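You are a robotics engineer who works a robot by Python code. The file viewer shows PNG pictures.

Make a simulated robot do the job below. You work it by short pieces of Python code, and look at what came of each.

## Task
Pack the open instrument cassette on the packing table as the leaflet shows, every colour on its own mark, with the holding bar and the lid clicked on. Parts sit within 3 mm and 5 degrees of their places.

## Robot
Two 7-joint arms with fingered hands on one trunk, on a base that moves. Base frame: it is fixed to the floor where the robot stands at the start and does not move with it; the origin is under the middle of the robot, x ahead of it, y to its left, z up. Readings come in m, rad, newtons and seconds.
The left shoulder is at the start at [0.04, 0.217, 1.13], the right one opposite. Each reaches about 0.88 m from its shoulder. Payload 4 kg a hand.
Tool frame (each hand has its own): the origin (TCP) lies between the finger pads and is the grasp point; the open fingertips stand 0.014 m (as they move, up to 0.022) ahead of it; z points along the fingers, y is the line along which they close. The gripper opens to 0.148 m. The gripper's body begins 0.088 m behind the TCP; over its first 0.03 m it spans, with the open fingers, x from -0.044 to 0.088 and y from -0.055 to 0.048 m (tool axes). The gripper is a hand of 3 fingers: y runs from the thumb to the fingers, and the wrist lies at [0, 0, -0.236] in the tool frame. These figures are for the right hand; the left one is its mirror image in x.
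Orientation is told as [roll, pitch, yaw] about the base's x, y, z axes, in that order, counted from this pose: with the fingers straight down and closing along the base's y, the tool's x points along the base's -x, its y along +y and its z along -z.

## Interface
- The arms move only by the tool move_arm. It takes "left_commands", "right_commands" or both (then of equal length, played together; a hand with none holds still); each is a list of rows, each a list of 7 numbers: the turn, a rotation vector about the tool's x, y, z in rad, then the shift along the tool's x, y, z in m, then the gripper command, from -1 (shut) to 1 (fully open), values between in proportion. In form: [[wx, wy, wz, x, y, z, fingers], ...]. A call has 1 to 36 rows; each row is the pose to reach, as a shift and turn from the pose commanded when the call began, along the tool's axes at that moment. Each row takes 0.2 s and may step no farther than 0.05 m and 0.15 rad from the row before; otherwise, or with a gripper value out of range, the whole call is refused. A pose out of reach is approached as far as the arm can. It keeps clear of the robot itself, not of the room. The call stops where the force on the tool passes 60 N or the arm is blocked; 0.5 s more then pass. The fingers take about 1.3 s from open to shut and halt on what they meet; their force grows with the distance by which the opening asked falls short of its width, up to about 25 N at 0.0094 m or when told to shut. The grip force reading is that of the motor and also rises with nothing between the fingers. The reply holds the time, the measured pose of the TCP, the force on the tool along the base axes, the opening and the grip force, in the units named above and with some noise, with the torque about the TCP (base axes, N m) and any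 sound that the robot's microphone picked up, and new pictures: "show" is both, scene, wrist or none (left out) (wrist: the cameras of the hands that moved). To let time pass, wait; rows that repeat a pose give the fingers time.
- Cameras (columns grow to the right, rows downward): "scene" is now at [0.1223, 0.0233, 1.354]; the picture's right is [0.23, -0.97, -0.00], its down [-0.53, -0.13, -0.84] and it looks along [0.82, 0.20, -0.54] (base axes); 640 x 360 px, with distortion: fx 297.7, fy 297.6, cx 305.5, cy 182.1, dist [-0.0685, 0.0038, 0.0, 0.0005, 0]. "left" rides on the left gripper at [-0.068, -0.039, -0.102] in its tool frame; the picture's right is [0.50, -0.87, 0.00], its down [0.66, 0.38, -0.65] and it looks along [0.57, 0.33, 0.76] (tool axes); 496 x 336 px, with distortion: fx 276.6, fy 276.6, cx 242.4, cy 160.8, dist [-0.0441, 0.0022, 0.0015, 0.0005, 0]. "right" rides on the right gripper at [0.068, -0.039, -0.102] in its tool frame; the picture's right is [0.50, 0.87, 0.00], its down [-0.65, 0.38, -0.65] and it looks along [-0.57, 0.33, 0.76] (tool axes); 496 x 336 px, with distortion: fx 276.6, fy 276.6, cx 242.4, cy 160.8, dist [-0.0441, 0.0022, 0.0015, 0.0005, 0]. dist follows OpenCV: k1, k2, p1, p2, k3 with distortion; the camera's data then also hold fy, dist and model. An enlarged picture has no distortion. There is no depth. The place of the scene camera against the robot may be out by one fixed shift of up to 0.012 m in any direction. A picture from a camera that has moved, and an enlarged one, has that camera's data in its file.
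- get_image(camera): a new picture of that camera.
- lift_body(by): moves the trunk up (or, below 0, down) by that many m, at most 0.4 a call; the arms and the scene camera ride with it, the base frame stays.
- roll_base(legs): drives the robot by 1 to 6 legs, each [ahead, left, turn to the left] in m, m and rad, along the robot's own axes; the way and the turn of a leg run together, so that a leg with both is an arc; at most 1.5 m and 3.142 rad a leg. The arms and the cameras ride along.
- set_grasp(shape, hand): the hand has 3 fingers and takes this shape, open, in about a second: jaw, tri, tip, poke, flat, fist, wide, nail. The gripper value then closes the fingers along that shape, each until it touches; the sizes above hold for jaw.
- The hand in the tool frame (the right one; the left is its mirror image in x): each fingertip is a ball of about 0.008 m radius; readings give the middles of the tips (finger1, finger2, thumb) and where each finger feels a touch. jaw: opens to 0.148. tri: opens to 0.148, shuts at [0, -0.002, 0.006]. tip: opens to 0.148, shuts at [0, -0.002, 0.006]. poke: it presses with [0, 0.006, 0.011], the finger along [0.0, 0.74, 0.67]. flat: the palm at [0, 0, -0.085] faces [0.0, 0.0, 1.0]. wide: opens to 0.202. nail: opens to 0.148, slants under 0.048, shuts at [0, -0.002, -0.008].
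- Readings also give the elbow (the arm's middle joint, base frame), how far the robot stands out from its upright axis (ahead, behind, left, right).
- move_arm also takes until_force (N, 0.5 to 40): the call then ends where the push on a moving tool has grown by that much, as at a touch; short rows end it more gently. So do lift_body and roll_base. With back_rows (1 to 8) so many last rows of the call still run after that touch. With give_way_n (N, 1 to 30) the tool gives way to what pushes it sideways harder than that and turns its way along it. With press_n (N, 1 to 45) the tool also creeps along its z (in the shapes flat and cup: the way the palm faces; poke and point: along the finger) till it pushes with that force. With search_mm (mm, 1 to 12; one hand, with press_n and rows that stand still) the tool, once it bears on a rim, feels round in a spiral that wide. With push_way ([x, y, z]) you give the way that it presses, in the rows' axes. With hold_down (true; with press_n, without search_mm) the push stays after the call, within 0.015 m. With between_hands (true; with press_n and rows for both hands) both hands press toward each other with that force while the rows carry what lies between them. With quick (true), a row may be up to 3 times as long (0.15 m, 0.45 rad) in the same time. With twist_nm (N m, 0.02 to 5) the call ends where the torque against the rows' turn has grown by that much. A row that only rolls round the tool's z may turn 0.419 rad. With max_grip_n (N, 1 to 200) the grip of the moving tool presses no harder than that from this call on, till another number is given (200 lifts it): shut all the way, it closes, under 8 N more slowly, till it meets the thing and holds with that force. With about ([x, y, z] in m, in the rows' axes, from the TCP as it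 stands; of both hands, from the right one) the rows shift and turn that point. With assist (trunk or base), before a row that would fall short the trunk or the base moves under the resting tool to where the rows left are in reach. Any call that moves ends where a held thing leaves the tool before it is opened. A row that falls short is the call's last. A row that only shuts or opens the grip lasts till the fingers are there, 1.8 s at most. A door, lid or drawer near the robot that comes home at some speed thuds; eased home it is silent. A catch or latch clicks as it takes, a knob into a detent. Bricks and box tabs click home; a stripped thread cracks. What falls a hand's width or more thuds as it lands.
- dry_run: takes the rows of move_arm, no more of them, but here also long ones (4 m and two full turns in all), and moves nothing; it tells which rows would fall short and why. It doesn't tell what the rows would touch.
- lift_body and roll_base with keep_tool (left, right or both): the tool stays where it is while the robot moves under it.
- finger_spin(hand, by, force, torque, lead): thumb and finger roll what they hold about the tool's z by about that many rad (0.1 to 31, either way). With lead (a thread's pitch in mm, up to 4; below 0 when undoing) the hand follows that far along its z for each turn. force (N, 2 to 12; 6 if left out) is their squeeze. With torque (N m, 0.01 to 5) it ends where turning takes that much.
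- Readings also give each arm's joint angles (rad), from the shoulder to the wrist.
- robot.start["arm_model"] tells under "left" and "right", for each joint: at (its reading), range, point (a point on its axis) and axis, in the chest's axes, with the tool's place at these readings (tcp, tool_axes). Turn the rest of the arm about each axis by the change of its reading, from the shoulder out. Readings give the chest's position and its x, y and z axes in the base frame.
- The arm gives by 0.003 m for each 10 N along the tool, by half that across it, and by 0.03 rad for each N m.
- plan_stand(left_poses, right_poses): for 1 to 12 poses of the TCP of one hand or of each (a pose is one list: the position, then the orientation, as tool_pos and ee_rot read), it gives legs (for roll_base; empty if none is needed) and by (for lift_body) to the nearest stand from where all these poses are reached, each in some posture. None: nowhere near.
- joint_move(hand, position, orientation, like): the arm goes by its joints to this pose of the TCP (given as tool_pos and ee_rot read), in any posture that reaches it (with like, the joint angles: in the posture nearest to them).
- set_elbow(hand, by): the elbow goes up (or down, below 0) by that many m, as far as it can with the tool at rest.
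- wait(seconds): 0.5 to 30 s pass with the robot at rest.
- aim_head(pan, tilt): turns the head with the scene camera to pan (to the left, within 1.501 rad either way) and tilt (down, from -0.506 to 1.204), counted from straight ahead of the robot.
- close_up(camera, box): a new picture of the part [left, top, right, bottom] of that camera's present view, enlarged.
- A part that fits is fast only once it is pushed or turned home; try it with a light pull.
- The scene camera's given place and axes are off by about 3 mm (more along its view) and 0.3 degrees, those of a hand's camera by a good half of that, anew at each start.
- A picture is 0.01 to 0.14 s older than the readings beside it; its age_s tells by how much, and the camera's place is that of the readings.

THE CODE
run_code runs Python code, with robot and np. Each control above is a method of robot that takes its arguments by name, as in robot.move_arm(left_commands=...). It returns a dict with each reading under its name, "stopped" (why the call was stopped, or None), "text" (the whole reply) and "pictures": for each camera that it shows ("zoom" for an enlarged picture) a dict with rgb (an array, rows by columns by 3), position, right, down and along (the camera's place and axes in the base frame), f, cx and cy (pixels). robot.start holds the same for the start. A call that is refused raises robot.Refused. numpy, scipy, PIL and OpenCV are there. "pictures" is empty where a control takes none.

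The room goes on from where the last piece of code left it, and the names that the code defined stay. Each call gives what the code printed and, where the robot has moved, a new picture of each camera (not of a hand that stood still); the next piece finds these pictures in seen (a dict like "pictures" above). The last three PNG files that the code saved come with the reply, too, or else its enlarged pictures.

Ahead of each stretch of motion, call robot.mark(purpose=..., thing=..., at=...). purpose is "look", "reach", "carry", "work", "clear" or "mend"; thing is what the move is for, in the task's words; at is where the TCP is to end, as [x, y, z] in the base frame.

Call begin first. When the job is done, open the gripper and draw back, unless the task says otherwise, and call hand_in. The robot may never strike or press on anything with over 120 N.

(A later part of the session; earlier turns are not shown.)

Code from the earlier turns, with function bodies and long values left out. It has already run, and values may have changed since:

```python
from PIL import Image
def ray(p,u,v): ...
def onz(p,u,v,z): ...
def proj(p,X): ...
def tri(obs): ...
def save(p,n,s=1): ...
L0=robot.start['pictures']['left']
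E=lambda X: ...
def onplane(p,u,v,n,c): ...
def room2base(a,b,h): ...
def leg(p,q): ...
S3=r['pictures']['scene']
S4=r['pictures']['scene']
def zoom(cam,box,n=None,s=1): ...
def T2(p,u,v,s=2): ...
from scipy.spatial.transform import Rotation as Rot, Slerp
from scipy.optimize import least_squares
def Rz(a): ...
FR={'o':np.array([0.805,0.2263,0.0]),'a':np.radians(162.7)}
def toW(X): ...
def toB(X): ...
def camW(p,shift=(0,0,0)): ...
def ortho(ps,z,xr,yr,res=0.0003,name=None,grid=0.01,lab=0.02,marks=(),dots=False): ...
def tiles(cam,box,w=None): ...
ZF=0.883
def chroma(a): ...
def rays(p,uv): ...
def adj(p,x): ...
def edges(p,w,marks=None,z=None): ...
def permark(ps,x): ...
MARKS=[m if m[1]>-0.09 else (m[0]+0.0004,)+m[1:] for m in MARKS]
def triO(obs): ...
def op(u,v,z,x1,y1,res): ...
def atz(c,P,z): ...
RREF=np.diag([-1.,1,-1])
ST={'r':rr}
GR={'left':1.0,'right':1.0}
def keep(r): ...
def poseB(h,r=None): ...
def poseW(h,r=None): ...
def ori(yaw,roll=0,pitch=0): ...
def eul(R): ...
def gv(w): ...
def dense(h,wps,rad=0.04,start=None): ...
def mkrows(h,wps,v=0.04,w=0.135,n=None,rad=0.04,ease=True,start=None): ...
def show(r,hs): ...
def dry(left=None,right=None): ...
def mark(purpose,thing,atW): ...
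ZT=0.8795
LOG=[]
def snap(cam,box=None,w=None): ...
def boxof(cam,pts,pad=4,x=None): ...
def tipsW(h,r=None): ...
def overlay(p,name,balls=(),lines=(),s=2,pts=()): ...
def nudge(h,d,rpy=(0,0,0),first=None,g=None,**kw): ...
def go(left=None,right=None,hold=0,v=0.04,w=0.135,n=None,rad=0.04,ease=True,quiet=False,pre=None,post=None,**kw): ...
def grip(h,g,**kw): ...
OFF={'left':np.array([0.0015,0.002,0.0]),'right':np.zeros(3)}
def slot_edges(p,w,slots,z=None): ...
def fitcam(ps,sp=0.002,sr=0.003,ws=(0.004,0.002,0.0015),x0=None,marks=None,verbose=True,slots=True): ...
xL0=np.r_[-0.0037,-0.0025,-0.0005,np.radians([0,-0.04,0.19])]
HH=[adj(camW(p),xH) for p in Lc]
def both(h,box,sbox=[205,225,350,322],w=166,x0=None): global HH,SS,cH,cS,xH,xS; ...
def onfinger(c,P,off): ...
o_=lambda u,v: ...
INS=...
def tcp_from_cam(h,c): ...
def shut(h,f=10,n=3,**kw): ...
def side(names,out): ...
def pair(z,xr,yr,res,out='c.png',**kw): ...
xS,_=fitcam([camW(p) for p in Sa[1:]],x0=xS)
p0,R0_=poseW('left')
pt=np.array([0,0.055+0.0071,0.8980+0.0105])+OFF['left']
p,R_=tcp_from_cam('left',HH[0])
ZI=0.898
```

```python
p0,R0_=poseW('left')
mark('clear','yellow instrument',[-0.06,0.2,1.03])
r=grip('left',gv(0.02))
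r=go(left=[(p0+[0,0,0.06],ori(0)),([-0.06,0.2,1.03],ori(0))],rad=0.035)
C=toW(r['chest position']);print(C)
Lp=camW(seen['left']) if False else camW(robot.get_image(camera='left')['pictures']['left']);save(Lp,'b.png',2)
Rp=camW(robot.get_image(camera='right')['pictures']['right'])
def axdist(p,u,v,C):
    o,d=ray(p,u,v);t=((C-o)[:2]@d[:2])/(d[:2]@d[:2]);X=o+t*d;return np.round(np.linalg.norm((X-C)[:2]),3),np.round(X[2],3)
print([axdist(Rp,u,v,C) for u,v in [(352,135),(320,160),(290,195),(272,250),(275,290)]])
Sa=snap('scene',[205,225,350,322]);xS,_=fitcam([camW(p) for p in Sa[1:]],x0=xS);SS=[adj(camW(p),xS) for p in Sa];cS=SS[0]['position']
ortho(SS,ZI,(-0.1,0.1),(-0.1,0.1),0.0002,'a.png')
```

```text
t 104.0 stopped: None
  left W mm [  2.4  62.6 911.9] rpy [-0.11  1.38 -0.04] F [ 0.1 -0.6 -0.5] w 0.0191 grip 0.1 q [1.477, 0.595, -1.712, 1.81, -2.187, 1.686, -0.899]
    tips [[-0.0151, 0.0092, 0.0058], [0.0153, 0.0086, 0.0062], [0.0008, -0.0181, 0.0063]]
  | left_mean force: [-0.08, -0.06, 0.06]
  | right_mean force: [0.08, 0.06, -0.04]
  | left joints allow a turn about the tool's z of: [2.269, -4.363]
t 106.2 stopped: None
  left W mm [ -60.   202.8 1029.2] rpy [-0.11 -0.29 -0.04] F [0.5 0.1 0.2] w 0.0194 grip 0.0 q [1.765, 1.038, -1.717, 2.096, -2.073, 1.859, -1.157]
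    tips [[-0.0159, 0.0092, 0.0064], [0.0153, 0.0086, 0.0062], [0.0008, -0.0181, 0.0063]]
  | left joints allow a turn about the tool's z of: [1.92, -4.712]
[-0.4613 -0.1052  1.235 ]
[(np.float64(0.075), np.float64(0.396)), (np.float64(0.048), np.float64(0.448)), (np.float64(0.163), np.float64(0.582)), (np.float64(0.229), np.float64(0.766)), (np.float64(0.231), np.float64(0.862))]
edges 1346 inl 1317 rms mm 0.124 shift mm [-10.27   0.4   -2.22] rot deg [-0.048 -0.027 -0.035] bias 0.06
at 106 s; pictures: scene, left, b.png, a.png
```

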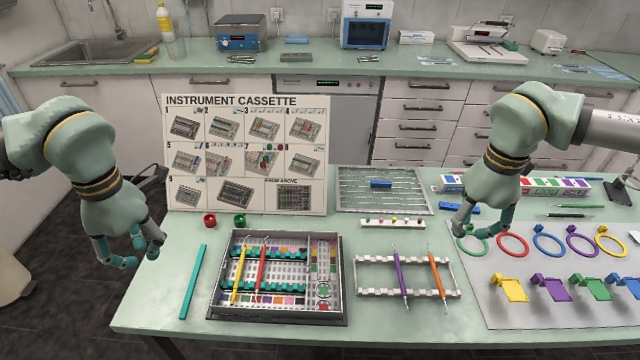

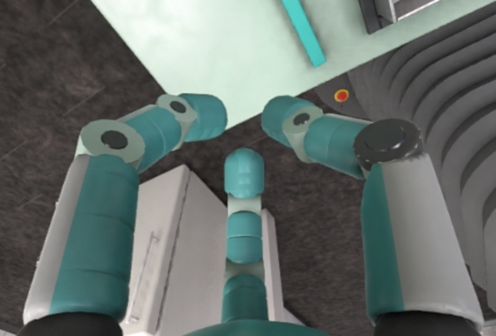

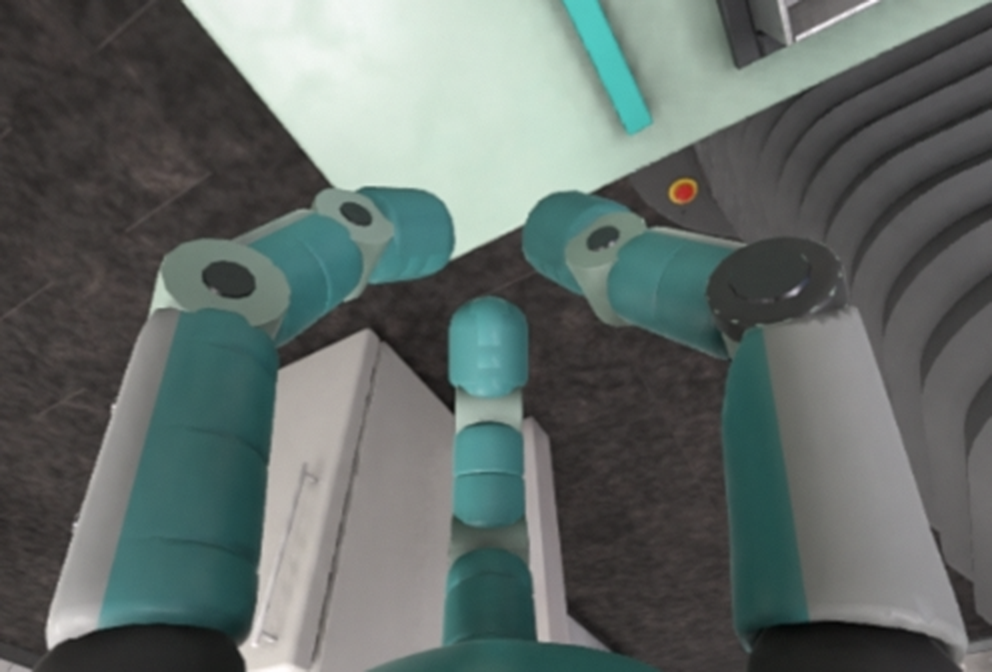

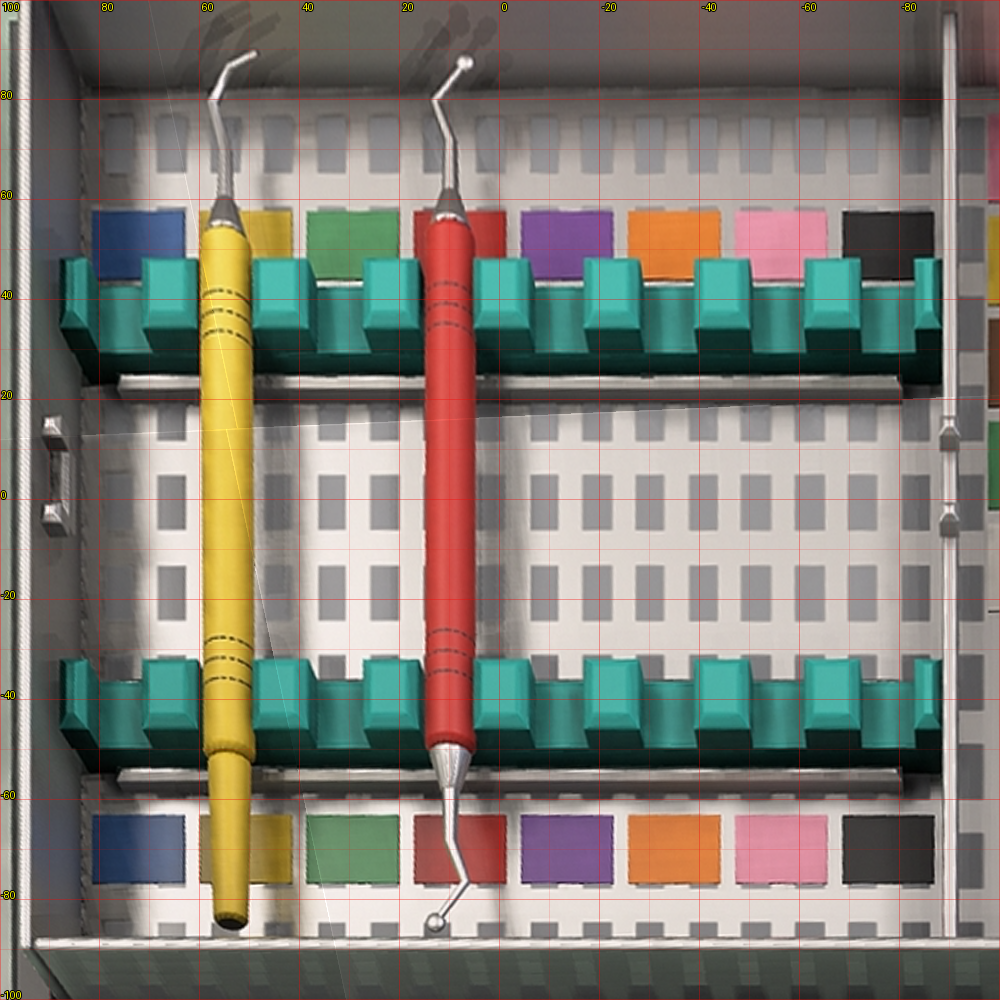

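```python
def supp(p,u,v,C,hd):
    o,d=ray(p,u,v);t=((C-o)[:2]@d[:2])/(d[:2]@d[:2]);X=o+t*d;n=(X-C)[:2];return (round(float(np.linalg.norm(n)),3),round(float(np.degrees(np.arctan2(n[1],n[0]))-hd),0),round(float(X[2]),2))
Cb=toW([1.2863,0.1973,0])
print('L0',[supp(L0,u,v,np.array([-0.0018,0.0034,0]),0) for u,v in [(280,30),(300,85),(320,160),(338,225)]])
print('R',[supp(Rp,u,v,Cb,2.65) for u,v in [(272,250),(275,290)]])
print('L',[supp(Lp,u/2,v/2,Cb,2.65) for u,v in [(700,160),(735,225),(935,540)]])
Lq=camW(LOG[5][2][0]);print('L2',[supp(Lq,u,v,Cb,2.65) for u,v in [(53,68),(100,115),(185,225)]])
# rib outline
rib=[(990,148),(940,165),(900,200),(870,240),(862,280)]
rib2=[(990,297),(950,312),(925,345),(918,385),(930,430),(950,480)]
for z in(0.6,0.7,0.8): print(z,[np.round((onz(Lp,u/2,v/2,z)-Cb)[:2],3).tolist() for u,v in rib2])
Sf=snap('scene',[430,160,640,230]);SF=[adj(camW(p),xS) for p in Sf]
ortho(SF,ZT+0.0049,(0.15,0.42),(-1.12,-0.40),0.0005,'a.png',lab=0.05)
```

```text
L0 [(0.165, 85.0, -0.07), (0.166, 85.0, 0.49), (0.179, 83.0, 0.83), (0.183, 83.0, 0.98)]
R [(0.234, 32.0, 0.77), (0.235, 32.0, 0.86)]
L [(0.161, 100.0, 0.27), (0.172, 99.0, 0.47), (0.174, 99.0, 0.93)]
L2 [(0.176, 87.0, 0.35), (0.021, 103.0, 0.35), (0.266, -47.0, 0.66)]
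0.6 [[-0.2, -0.072], [-0.201, -0.025], [-0.249, 0.007], [-0.333, 0.019], [-0.459, 0.007], [-0.637, -0.022]]
0.7 [[-0.073, -0.007], [-0.074, 0.031], [-0.113, 0.057], [-0.181, 0.067], [-0.283, 0.056], [-0.427, 0.034]]
0.8 [[0.054, 0.057], [0.053, 0.087], [0.023, 0.106], [-0.029, 0.114], [-0.107, 0.106], [-0.218, 0.089]]
at 106 s; pictures: a.png
```

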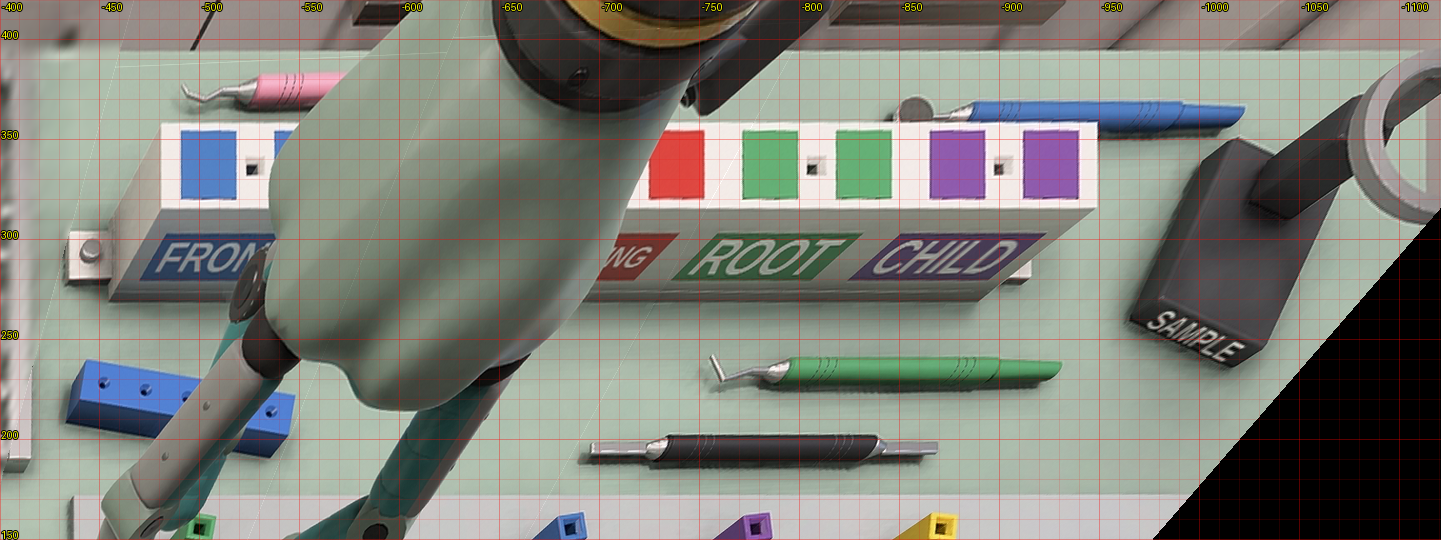

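```python
AM=robot.start['arm_model']
def fk(h,q):
    m=AM[h];R=np.eye(3);t=np.zeros(3);pts=[]
    for a,p,q0,qq in zip(m['axis'],m['point'],m['at'],q):
        a=np.array(a);a=a/np.linalg.norm(a);p=np.array(p);pts.append(R@p+t)
        Ri=Rot.from_rotvec(a*(qq-q0)).as_matrix();t=t+R@(p-Ri@p);R=R@Ri
    return R@np.array(m['tcp'])+t,R@np.array(m['tool_axes']).T,np.array(pts)
def ik(h,C,psi,p,R,q0,ez=None):
    Rc=Rz(np.radians(psi));pc=Rc.T@(np.array(p)-C);Rt=Rc.T@R;rg=np.array(AM[h]['range'])
    def f(q):
        a,b,pts=fk(h,q);e=np.r_[(a-pc)*100,Rot.from_matrix(b.T@Rt).as_rotvec()*20]
        return np.r_[e,(pts[3][2]-ez)*10] if ez is not None else np.r_[e,0.01*(q-q0)]
    lo=rg[:,0].copy();hi=rg[:,1].copy();lo[6]=-5;hi[6]=5
    s=least_squares(f,np.clip(q0,lo+1e-3,hi-1e-3),bounds=(lo,hi));a,b,pts=fk(h,s.x)
    return np.round(s.x,2),round(np.linalg.norm(a-pc)*1e3,1),np.round(Rc@pts[3]+C,2)
r=ST['r'];print(fk('right',r['right_joint angles'])[0],Rz(np.radians(-2.65))@(poseW('right')[0]-toW(r['chest position'])),fk('right',r['right_joint angles'])[2][3])
q0=np.array([1.5,0.3,-1.7,1.4,-2.1,1.7,0.4])
for nm,C,psi,p,y,j in [('blue pick',(-0.405,-0.63),45,(0.36,-0.937,0.895),90,0.3),('blue slot M',(-0.405,-0.335),45,(0,0.083,0.93),0,2.8),('green pick',(-0.405,-0.335),45,(0.23,-0.846,0.895),90,0),('pink pick',(-0.405,-0.335),45,(0.37,-0.58,0.895),90,0),('green slot',(-0.405,-0.335),45,(0,0.038,0.915),0,2.8),('black slot',(-0.405,-0.335),45,(0,-0.072,0.915),0,2.8)]:
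    for ez in(-0.15,-0.08,0.0,0.08):
        q=q0.copy();q[6]=j;print(nm,ez,ik('right',np.r_[C,1.232],psi,p,ori(y),q,ez))
```

```text
[ 0.4732 -0.3124 -0.2102] [ 0.4769 -0.314  -0.213 ] [ 0.2654 -0.4932  0.0713]
blue pick -0.15 (array([ 0.52,  1.17, -0.03,  0.75, -2.86,  2.02, -0.62]), np.float64(0.4), array([ 0.08, -0.93,  1.13]))
blue pick -0.08 (array([ 0.61,  1.28, -0.43,  0.74, -2.47,  1.85, -0.48]), np.float64(0.0), array([ 0.08, -0.94,  1.15]))
blue pick 0.0 (array([ 1.78,  1.31, -2.53,  0.74, -1.31,  1.34, -0.33]), np.float64(0.0), array([ 0.1 , -0.92,  1.23]))
blue pick 0.08 (array([ 1.8 ,  1.31, -2.57,  0.75, -1.29,  1.33, -0.33]), np.float64(0.6), array([ 0.1 , -0.92,  1.23]))
blue slot M -0.15 (array([ 1.24, -0.01, -1.11,  1.  , -2.86,  2.18,  2.47]), np.float64(0.4), array([ 0.  , -0.19,  1.13]))
blue slot M -0.08 (array([ 1.32,  0.02, -1.29,  0.99, -2.61,  2.04,  2.6 ]), np.float64(0.0), array([ 0.01, -0.2 ,  1.15]))
blue slot M 0.0 (array([ 1.59,  0.01, -1.9 ,  0.99, -1.82,  1.56,  2.85]), np.float64(0.0), array([ 0.02, -0.19,  1.23]))
blue slot M 0.08 (array([ 1.83, -0.17, -2.57,  1.  , -0.94,  1.14,  2.76]), np.float64(0.1), array([-0.03, -0.16,  1.3 ]))
green pick -0.15 (array([ 2.54,  2.02, -2.02,  0.92, -2.86,  2.08, -0.97]), np.float64(0.2), array([-0.03, -0.75,  1.11]))
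green pick -0.08 (array([ 2.23,  1.96, -2.08,  0.91, -2.41,  1.84, -0.77]), np.float64(0.0), array([-0.04, -0.77,  1.15]))
green pick 0.0 (array([ 1.39,  1.82, -1.98,  0.91, -1.55,  1.36, -0.6 ]), np.float64(0.0), array([-0.02, -0.76,  1.23]))
green pick 0.08 (array([-0.37,  1.81, -1.2 ,  0.92, -0.27,  1.02, -0.97]), np.float64(0.4), array([ 0.05, -0.7 ,  1.29]))
pink pick -0.15 (array([ 0.65,  1.12, -0.2 ,  0.81, -2.86,  2.04, -0.5 ]), np.float64(0.3), array([ 0.09, -0.61,  1.12]))
pink pick -0.08 (array([ 0.79,  1.23, -0.65,  0.8 , -2.44,  1.85, -0.34]), np.float64(0.0), array([ 0.09, -0.62,  1.15]))
pink pick 0.0 (array([ 1.72,  1.24, -2.4 ,  0.8 , -1.4 ,  1.35, -0.18]), np.float64(0.0), array([ 0.11, -0.61,  1.23]))
pink pick 0.08 (array([ 1.8 ,  1.22, -2.57,  0.81, -1.28,  1.29, -0.19]), np.float64(0.6), array([ 0.11, -0.6 ,  1.24]))
green slot -0.15 (array([ 1.18,  0.13, -1.14,  1.27, -2.86,  2.24,  2.55]), np.float64(0.2), array([ 0.03, -0.24,  1.11]))
green slot -0.08 (array([ 1.33,  0.18, -1.43,  1.27, -2.45,  1.94,  2.79]), np.float64(0.0), array([ 0.05, -0.24,  1.15]))
green slot 0.0 (array([ 1.59,  0.15, -1.91,  1.27, -1.88,  1.5 ,  3.01]), np.float64(0.0), array([ 0.05, -0.22,  1.23]))
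green slot 0.08 (array([ 1.85, -0.03, -2.46,  1.27, -1.16,  1.03,  2.99]), np.float64(0.0), array([ 0.  , -0.19,  1.31]))
black slot -0.15 (array([ 1.08,  0.42, -1.13,  1.77, -2.86,  2.36,  2.66]), np.float64(0.0), array([ 0.08, -0.33,  1.08]))
black slot -0.08 (array([ 1.32,  0.48, -1.48,  1.77, -2.42,  1.94,  3.  ]), np.float64(0.0), array([ 0.11, -0.33,  1.15]))
black slot 0.0 (array([ 1.59,  0.45, -1.88,  1.77, -2.05,  1.52,  3.23]), np.float64(0.0), array([ 0.11, -0.32,  1.23]))
black slot 0.08 (array([ 1.85,  0.32, -2.28,  1.77, -1.68,  1.09,  3.35]), np.float64(0.0), array([ 0.08, -0.28,  1.31]))
at 106 s; pictures: none, as the robot has not moved
```

```python
FR['o']=toB([0.0027,0.0024,0.0007]);FR['a']=FR['a']-np.radians(0.25)
OFF['left']=np.zeros(3);OFF['right']=np.zeros(3)
xS=np.r_[xS[:3]+[0.0027+0.0004*-1,0.0024+0.0015,0.0007],xS[3:6]-[0,0,np.radians(0.25)]]
Sa=snap('scene',[205,225,350,322]);xS,_=fitcam([camW(p) for p in Sa[1:]],x0=xS);xS_A=xS.copy()
MERR={'left':(np.array([0,0.001,0]),np.zeros(3)),'right':(RREF@np.array([0.0031,0.0011,-0.0029]),RREF@np.radians([0.27,-0.06,0.03]))}
def xmount(h,p):
    _,R=tcp_from_cam(h,p);return np.r_[R@MERR[h][0],R@MERR[h][1]]
def baseW(r=None):
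    r=r or ST['r'];c=toW(r['chest position']);ax=np.array(r['chest axes'][0]);hd=np.arctan2(ax[1],ax[0])-FR['a'];hd=(hd+np.pi)%(2*np.pi)-np.pi
    b=toW(np.r_[r['robot x, y, heading'][:2],0]);return np.array([b[0],b[1],hd])
print(baseW())
tgt=np.array([-0.412,-0.65,np.radians(45)]);lg=leg(baseW(),tgt);print(lg)
mark('reach','blue instrument',[0.358,-0.937,0.895])
r=keep(robot.roll_base(legs=[lg]));show(r,['left','right']);print(baseW(),np.degrees(baseW()[2]))
r=keep(robot.aim_head(pan=-0.45,tilt=0.72));save(r['pictures']['scene'],'a.png',2)
```

```text
edges 1347 inl 1319 rms mm 0.124 shift mm [-8.02  4.34 -1.52] rot deg [-0.05  -0.026 -0.285] bias 0.06
[-0.4685 -0.1107  0.0496]
[-0.1708313322365137, -0.5277022906694762, 0.7358108827005863]
t 110.0 stopped: None
  left W mm [-323.4 -149.9 1027.8] rpy [-0.29 -0.23 43.02] F [ 0.3 -0.3  0.2] w 0.0194 grip 0.1 q [1.765, 1.04, -1.717, 2.093, -2.068, 1.857, -1.161]
    tips [[-0.0159, 0.0092, 0.0064], [0.0153, 0.0086, 0.0062], [0.0008, -0.0181, 0.0063]]
  right W mm [ 150.3 -527.3 1019.4] rpy [  0.17   0.06 130.86] F [ 0.  -1.1  0.1] w 0.0243 grip 0.0 q [1.916, 0.93, -1.995, 1.817, -1.908, 1.662, 0.408]
    tips [[0.0167, 0.0101, 0.0067], [-0.0171, 0.0105, 0.0059], [0.0, -0.0202, 0.0059]]
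[-0.4097 -0.6519  0.7956] 45.58608512777701
at 111 s; pictures: scene, right, left, a.png
```

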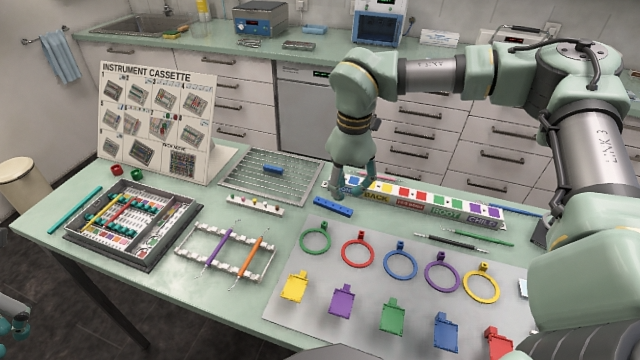

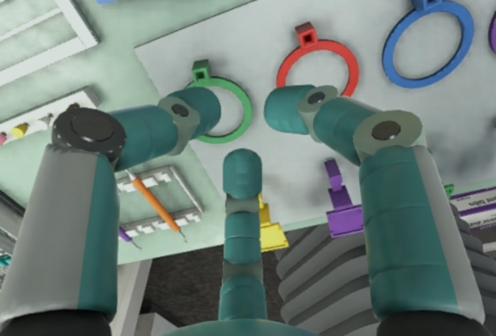

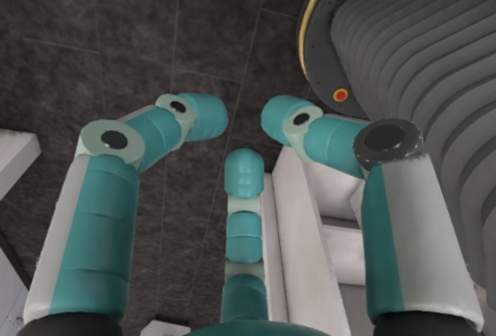

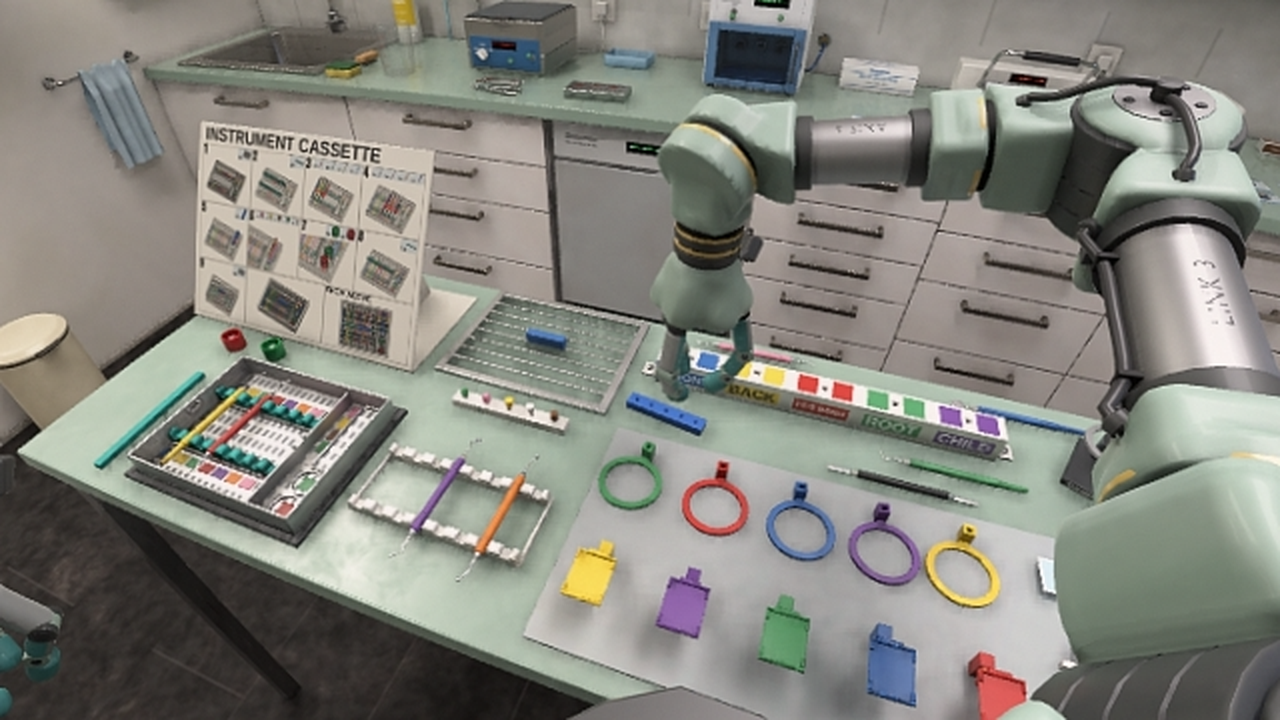

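```python
Sa=snap('scene',[75,180,195,262]);xS,_=fitcam([camW(p) for p in Sa[1:]],x0=xS,sp=0.01,sr=0.004,ws=(0.006,0.004,0.002,0.0015))
Sf=snap('scene',[310,160,560,260]);SF=[adj(camW(p),xS) for p in Sf]
ortho(SF,ZT+0.0049,(0.15,0.42),(-1.12,-0.40),0.0005,'a.png',lab=0.05)
ortho([adj(camW(p),xS) for p in Sa],ZF,(-0.1,0.11),(-0.17,0.1),0.0003,'b.png',marks=[m[:2] for m in MARKS])
S3w=camW(S3);S4w=adj(camW(S4),xS_A)
print('ring',tri([(S3w,45,124.5),(S4w,637,179)]),'top',S3w['position'],[onz(S3w,33,104,z) for z in(1.0,1.03,1.06)])
save(S3,'c.png',1);Image.fromarray(S3['rgb'][85:185,0:160]).resize((1120,700),Image.BICUBIC).save('c.png')
```

```text
edges 1906 inl 1769 rms mm 0.138 shift mm [-9.13  3.28 -1.  ] rot deg [-0.091  0.019 -0.302] bias 0.08
ring (array([ 0.2852, -1.0305,  0.9438]), [0.0012885287514779146, 0.0012885287514778814]) top [-0.2295  0.6007  1.4509] [array([ 0.353 , -1.2144,  1.    ]), array([ 0.3143, -1.0936,  1.03  ]), array([ 0.2755, -0.9729,  1.06  ])]
at 111 s; pictures: a.png, b.png, c.png
```

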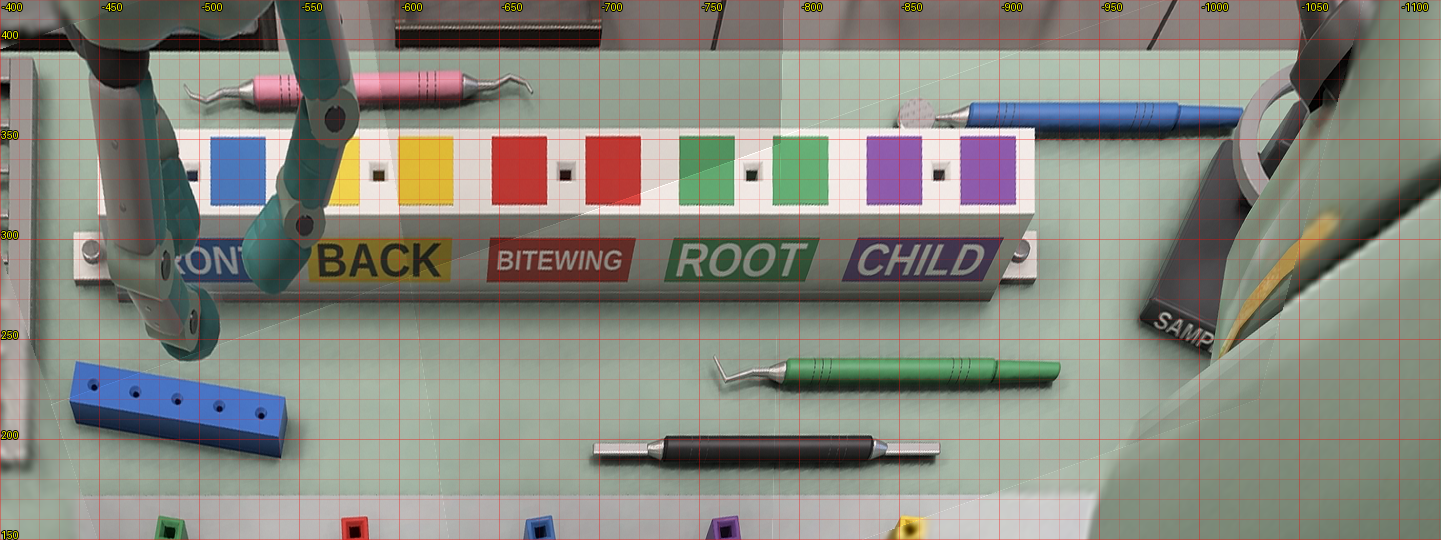

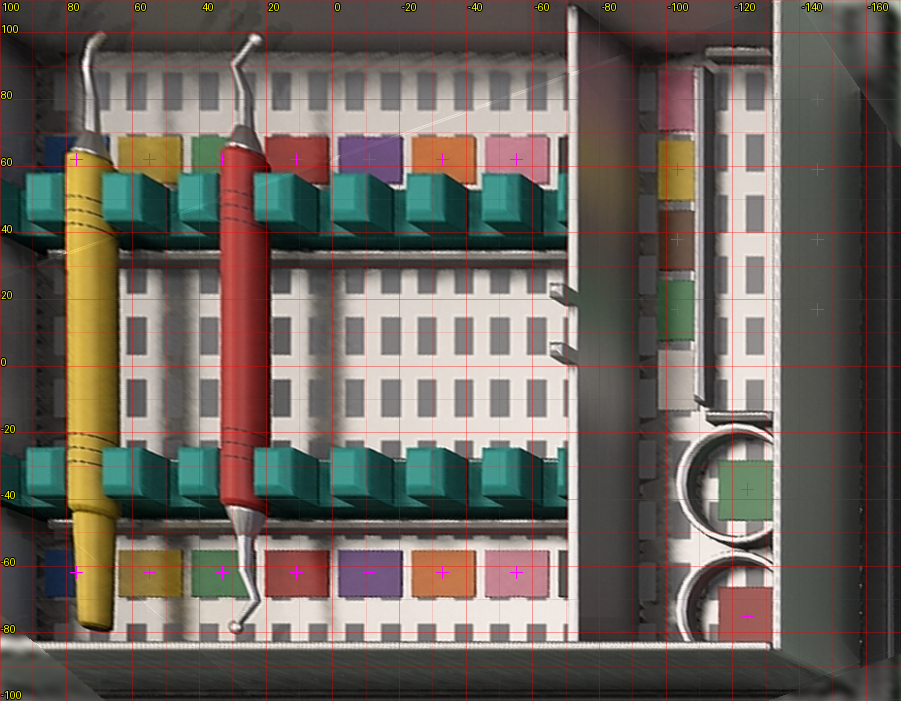

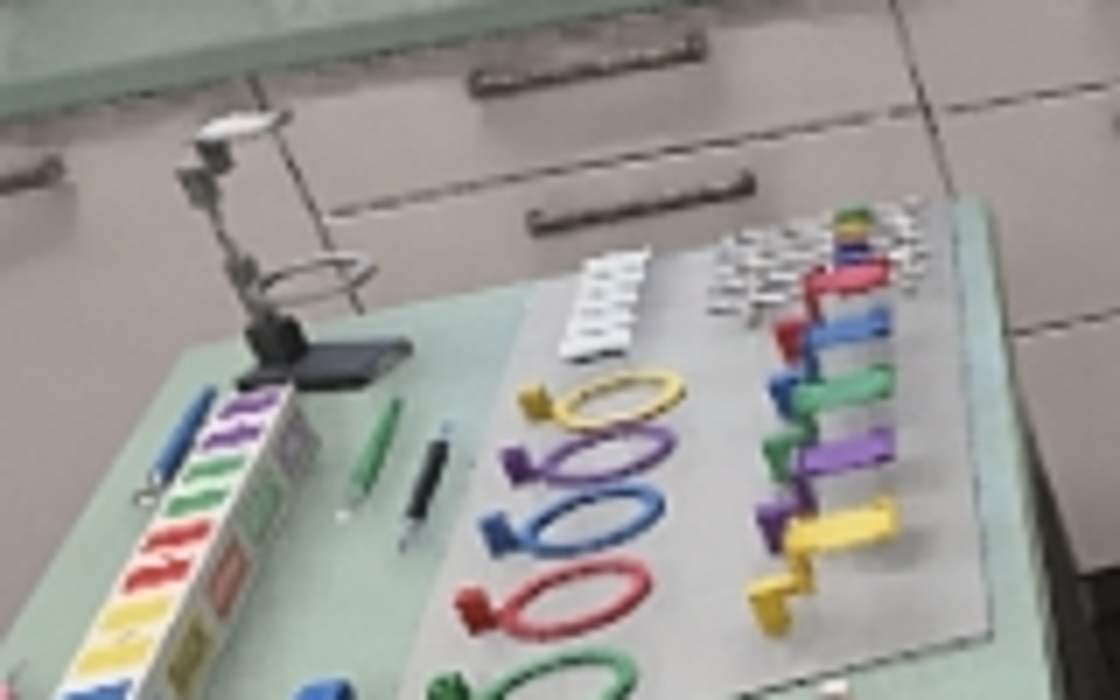

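```python
INS.update(blue=np.array([0.3617,-0.9368,ZT+0.0049]),green=np.array([0.2342,-0.8455,ZT+0.0049]),black=np.array([0.195,-0.7845,ZT+0.0049]),pink=np.array([0.375,-0.579,ZT+0.0049]))
pg=INS['blue']+np.array([-0.003,0.005,0.0])
mark('reach','blue instrument',pg)
r=keep(robot.set_grasp(shape='nail',hand='right'));GR['right']=1.0;show(r,['right'])
rw=[(pg+[-0.02,0.03,0.125],ori(92),gv(0.022)),(pg+[0,0,0.075],ori(90))]
dry(right=rw)
r=go(right=rw,rad=0.05,hold=1)
```

```text
t 112.2 stopped: None
  right W mm [ 149.1 -525.5 1020.2] rpy [  0.29   0.06 130.86] F [0.1 0.7 0.5] w 0.1433 grip 0.0 q [1.916, 0.93, -1.995, 1.815, -1.906, 1.662, 0.408]
    tips [[0.0699, 0.04, 0.0071], [-0.0705, 0.0391, 0.0073], [0.0003, -0.0814, 0.0071]]
14 every row is in reach
right fingertips at the last pose, as now bent (base frame): [[0.804, 1.286, 0.953], [0.761, 1.153, 0.954], [0.666, 1.257, 0.953]]
t 115.6 stopped: None
  right W mm [ 361.3 -933.9  959.9] rpy [ 0.23 -0.06 89.78] F [ 0.1  0.3 -0.4] w 0.0206 grip 0.1 q [1.812, 1.428, -2.063, 0.881, -1.885, 1.676, -0.281]
    tips [[0.0159, 0.0086, -0.009], [-0.0146, 0.0097, -0.0079], [0.0002, -0.019, -0.0074]]
  | right joints allow a turn about the tool's z of: [3.142, -2.618]
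at 116 s; pictures: scene, right
```

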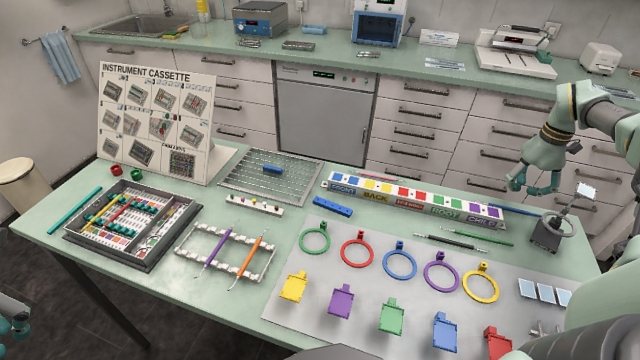

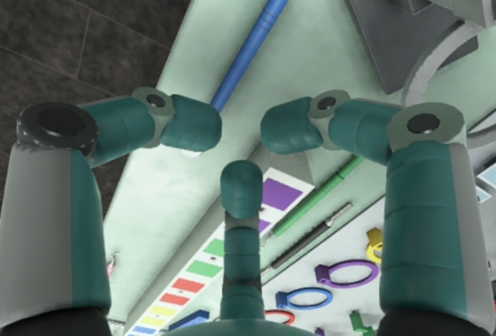

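```python
def handcams(h,box,w=166):
    L=[camW(p) for p in snap(h,box,w=w)];x=xmount(h,L[0]);return [adj(p,x) for p in L]
HH=handcams('right',[130,0,496,200]);cH=HH[0]['position'];p,R_=tcp_from_cam('right',HH[0]);print(p,eul(R_),cH)
ortho(HH,ZT+0.0049,(0.24,0.41),(-1.06,-0.83),0.0002,'a.png',marks=[INS['blue'][:2]])
Zs=adj(camW(zoom('scene',[495,150,602,255],'b.png',2)),xS)
save(zoom('right',[130,60,360,230]),'c.png',2)
```

```text
[ 0.3607 -0.9299  0.9583] [ 0.3793 -0.1519 89.8926] [ 0.4002 -0.9983  1.0599]
at 116 s; pictures: a.png, b.png, c.png
```

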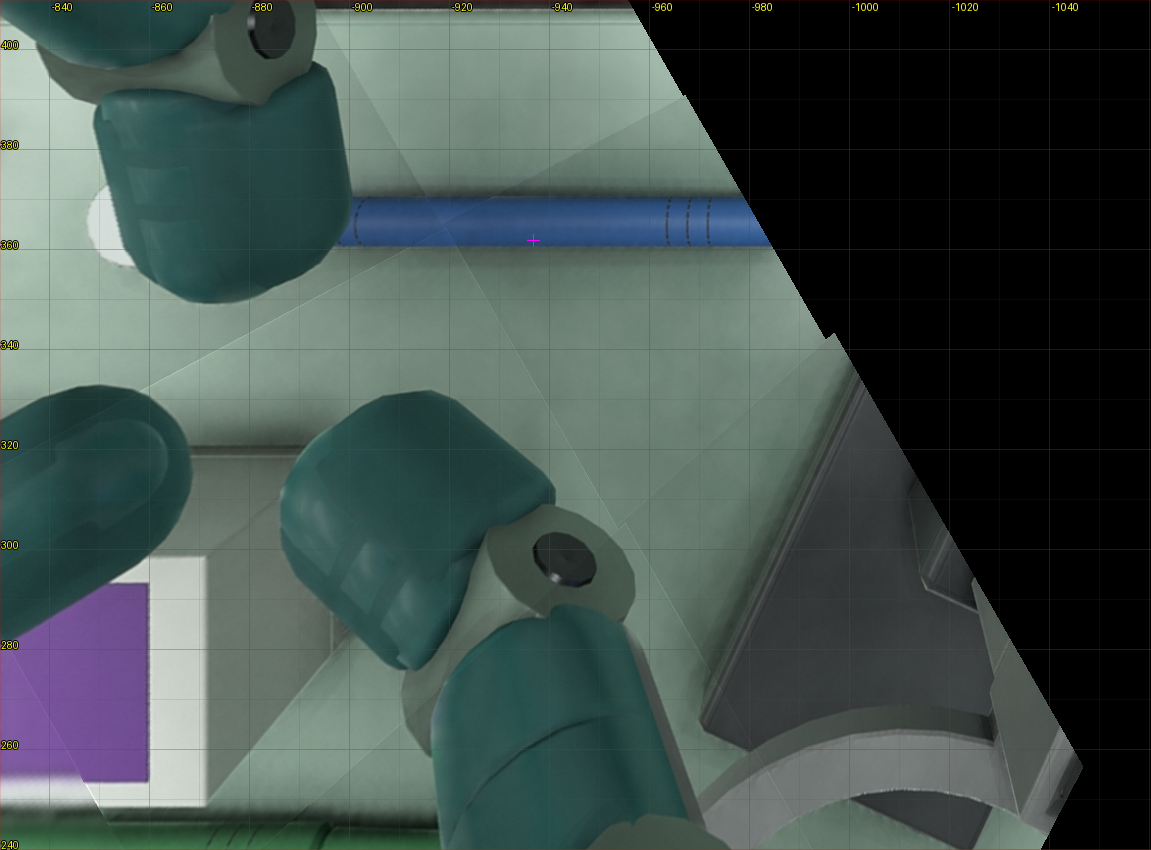

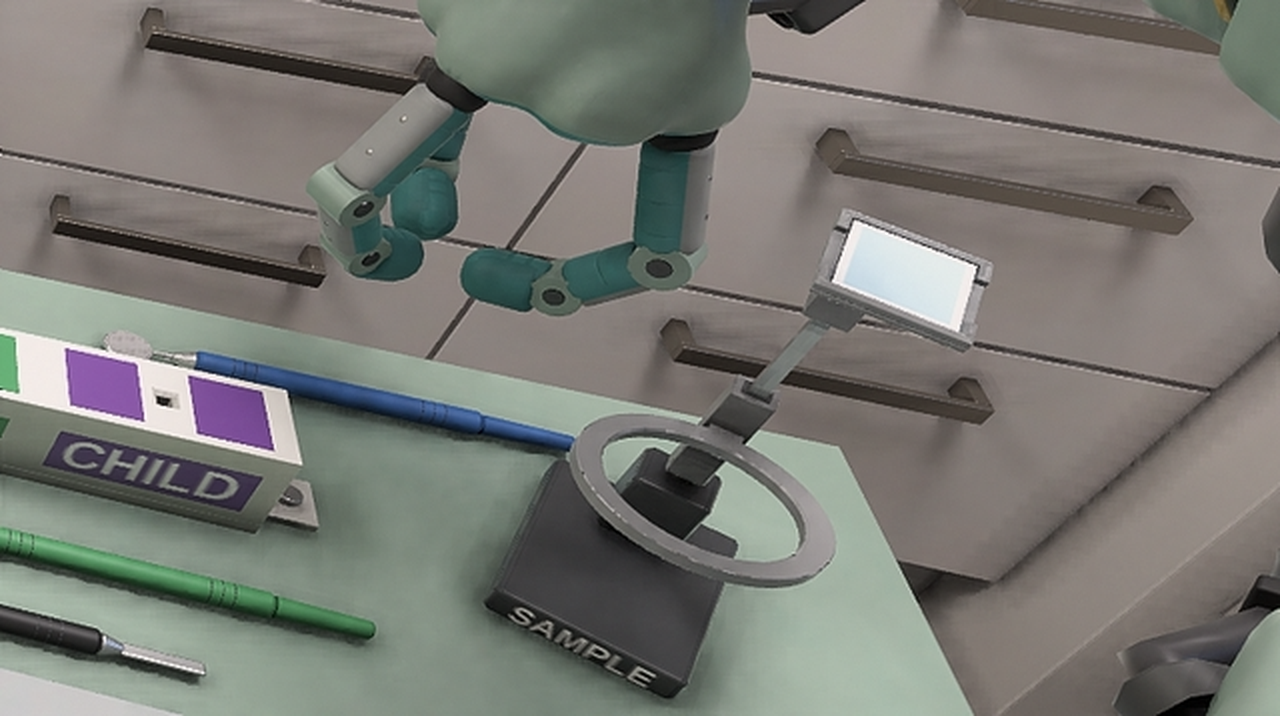

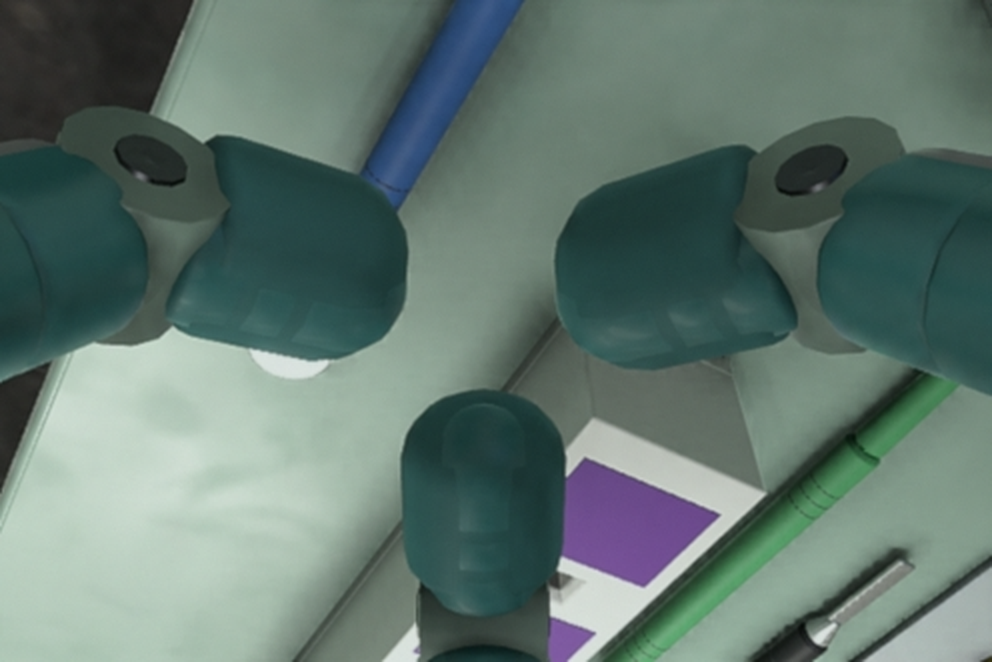

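```python
p,R_=poseW('right')
a=np.radians(30);er=np.array([np.cos(a),np.sin(a),0]);en=np.array([-np.sin(a),np.cos(a),0])
for u,v in [(553,297),(659,269),(706,268),(660,290),(556,316),(462,275),(490,302)]:
    o,d=ray(*T2(Zs,u,v));print((u,v),onfinger(o,o+d,0.007),onfinger(o,o+d,0.0))
p2,R2_=tcp_from_cam('right',HH[0]);p_,Rk=p,R_;p,R_=p2,R2_
for u,v in [(325,102),(421,124),(467,125)]:
    o,d=ray(HH[0],u,v);print('hand',(u,v),onfinger(o,o+d,-0.007))
```

```text
(553, 297) [ 40.8 -12.2] [40.7 -7.8]
(659, 269) [ 60.2 -39.8] [ 60.3 -35.7]
(706, 268) [ 70.3 -47.5] [ 70.5 -43.4]
(660, 290) [ 64.2 -32.7] [ 64.3 -28.5]
(556, 316) [45.  -5.7] [44.9 -1.2]
(462, 275) [14.3 -4.1] [13.9  0.4]
(490, 302) [26.3  1. ] [26.1  5.6]
hand (325, 102) [40.9 -7.6]
hand (421, 124) [ 61.6 -38.3]
hand (467, 125) [ 69.8 -44.8]
at 116 s; pictures: none, as the robot has not moved
```

```python
p0,R0_=poseW('right')
mark('mend','blue instrument',p0+[0,0.03,0.01])
r=go(right=[(p0+[0,0.03,0.01],None)],v=0.02,quiet=True)
r=keep(robot.set_grasp(shape='tip',hand='right'));GR['right']=1.0;show(r,['right'])
pg=np.array([0.3655-0.0058,-0.9335,ZT+0.0145])
mark('reach','blue instrument',pg)
r=go(right=[(pg+[0,0,0.045],ori(90))],pre={'right':gv(0.024)},v=0.02,hold=1)
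HH=handcams('right',[130,0,496,200]);cH=HH[0]['position'];p,R_=tcp_from_cam('right',HH[0]);print(p,eul(R_),cH)
ortho(HH,ZT+0.0049,(0.28,0.41),(-1.03,-0.83),0.0002,'a.png',marks=[INS['blue'][:2]])
Zs=adj(camW(zoom('scene',[495,155,602,255],'b.png',2)),xS)
```

```text
t 117.7 stopped: None
  right W mm [ 359.9 -903.6  969.5] rpy [ 0.23 -0.06 89.78] F [-1.  -0.6  0.6] w 0.1402 grip 0.0 q [1.845, 1.419, -2.049, 0.969, -1.937, 1.71, -0.195]
    tips [[0.0696, 0.0397, 0.0062], [-0.07, 0.0405, 0.006], [-0.0001, -0.0805, 0.0067]]
t 121.6 stopped: None
  right W mm [ 360.1 -934.8  939.3] rpy [-0.29  0.06 90.35] F [0.  0.2 0. ] w 0.0248 grip 0.1 q [1.737, 1.431, -2.047, 0.897, -1.831, 1.593, -0.246]
    tips [[0.0167, 0.0099, 0.0059], [-0.0177, 0.0094, 0.0056], [0.0001, -0.0208, 0.0064]]
  | right joints allow a turn about the tool's z of: [3.142, -2.618]
[ 0.3607 -0.9311  0.938 ] [-0.1534  0.231  90.3862] [ 0.3999 -0.9984  1.0404]
at 122 s; pictures: scene, right, a.png, b.png
```

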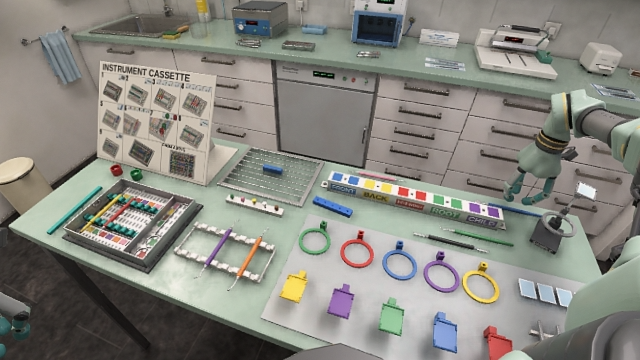

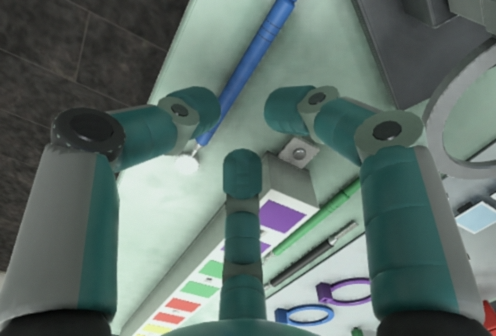

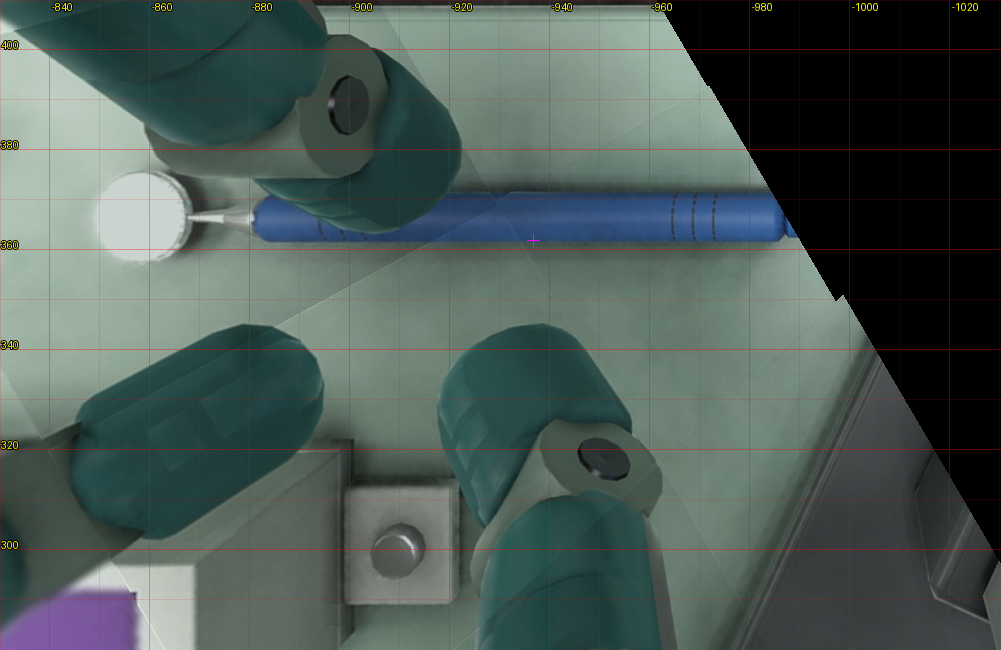

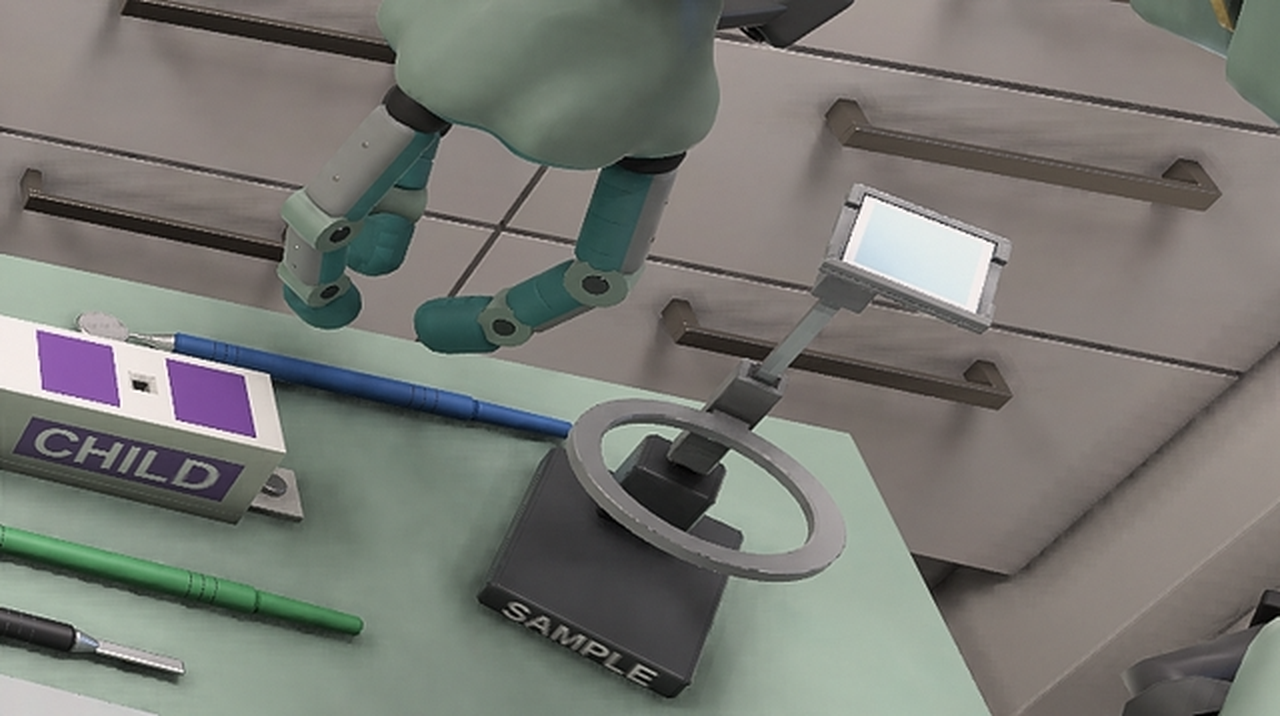

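```python
r=nudge('right',[-2.2,-1,-50],(0,0,-0.3),first=-12,until_force=3,v=0.006)
HH=handcams('right',[130,0,400,220]);p,R_=tcp_from_cam('right',HH[0]);print(p,eul(R_))
ortho(HH,ZT+0.0049,(0.31,0.41),(-1.03,-0.83),0.0002,'a.png',marks=[INS['blue'][:2]])
```

```text
t 124.4 stopped: stopped in row 11 (right hand): the force on the tool changed by as much as was asked; the commanded pose now lies on the row's line, as far along as the tool got
  right W mm [ 358.6 -935.1  895. ] rpy [-0.17  0.11 89.89] F [-0.3 -0.5  1.6] w 0.0255 grip 0.0 q [1.56, 1.396, -2.039, 0.857, -1.656, 1.429, -0.209]
    tips [[0.0167, 0.0099, 0.0059], [-0.0173, 0.0094, 0.0059], [0.0001, -0.0208, 0.0064]]
  | right_touch: [-, [-0.017, 0.0091, 0.0147], -]
  | right joints allow a turn about the tool's z of: [3.142, -2.793]
  | stopped in row 11 (right hand): the force on the tool changed by as much as was asked; the commanded pose now lies on the row's line, as far along as the tool got
[ 0.3578 -0.9303  0.8923] [ 0.0474  0.0849 89.7808]
at 124 s; pictures: scene, right, a.png
```

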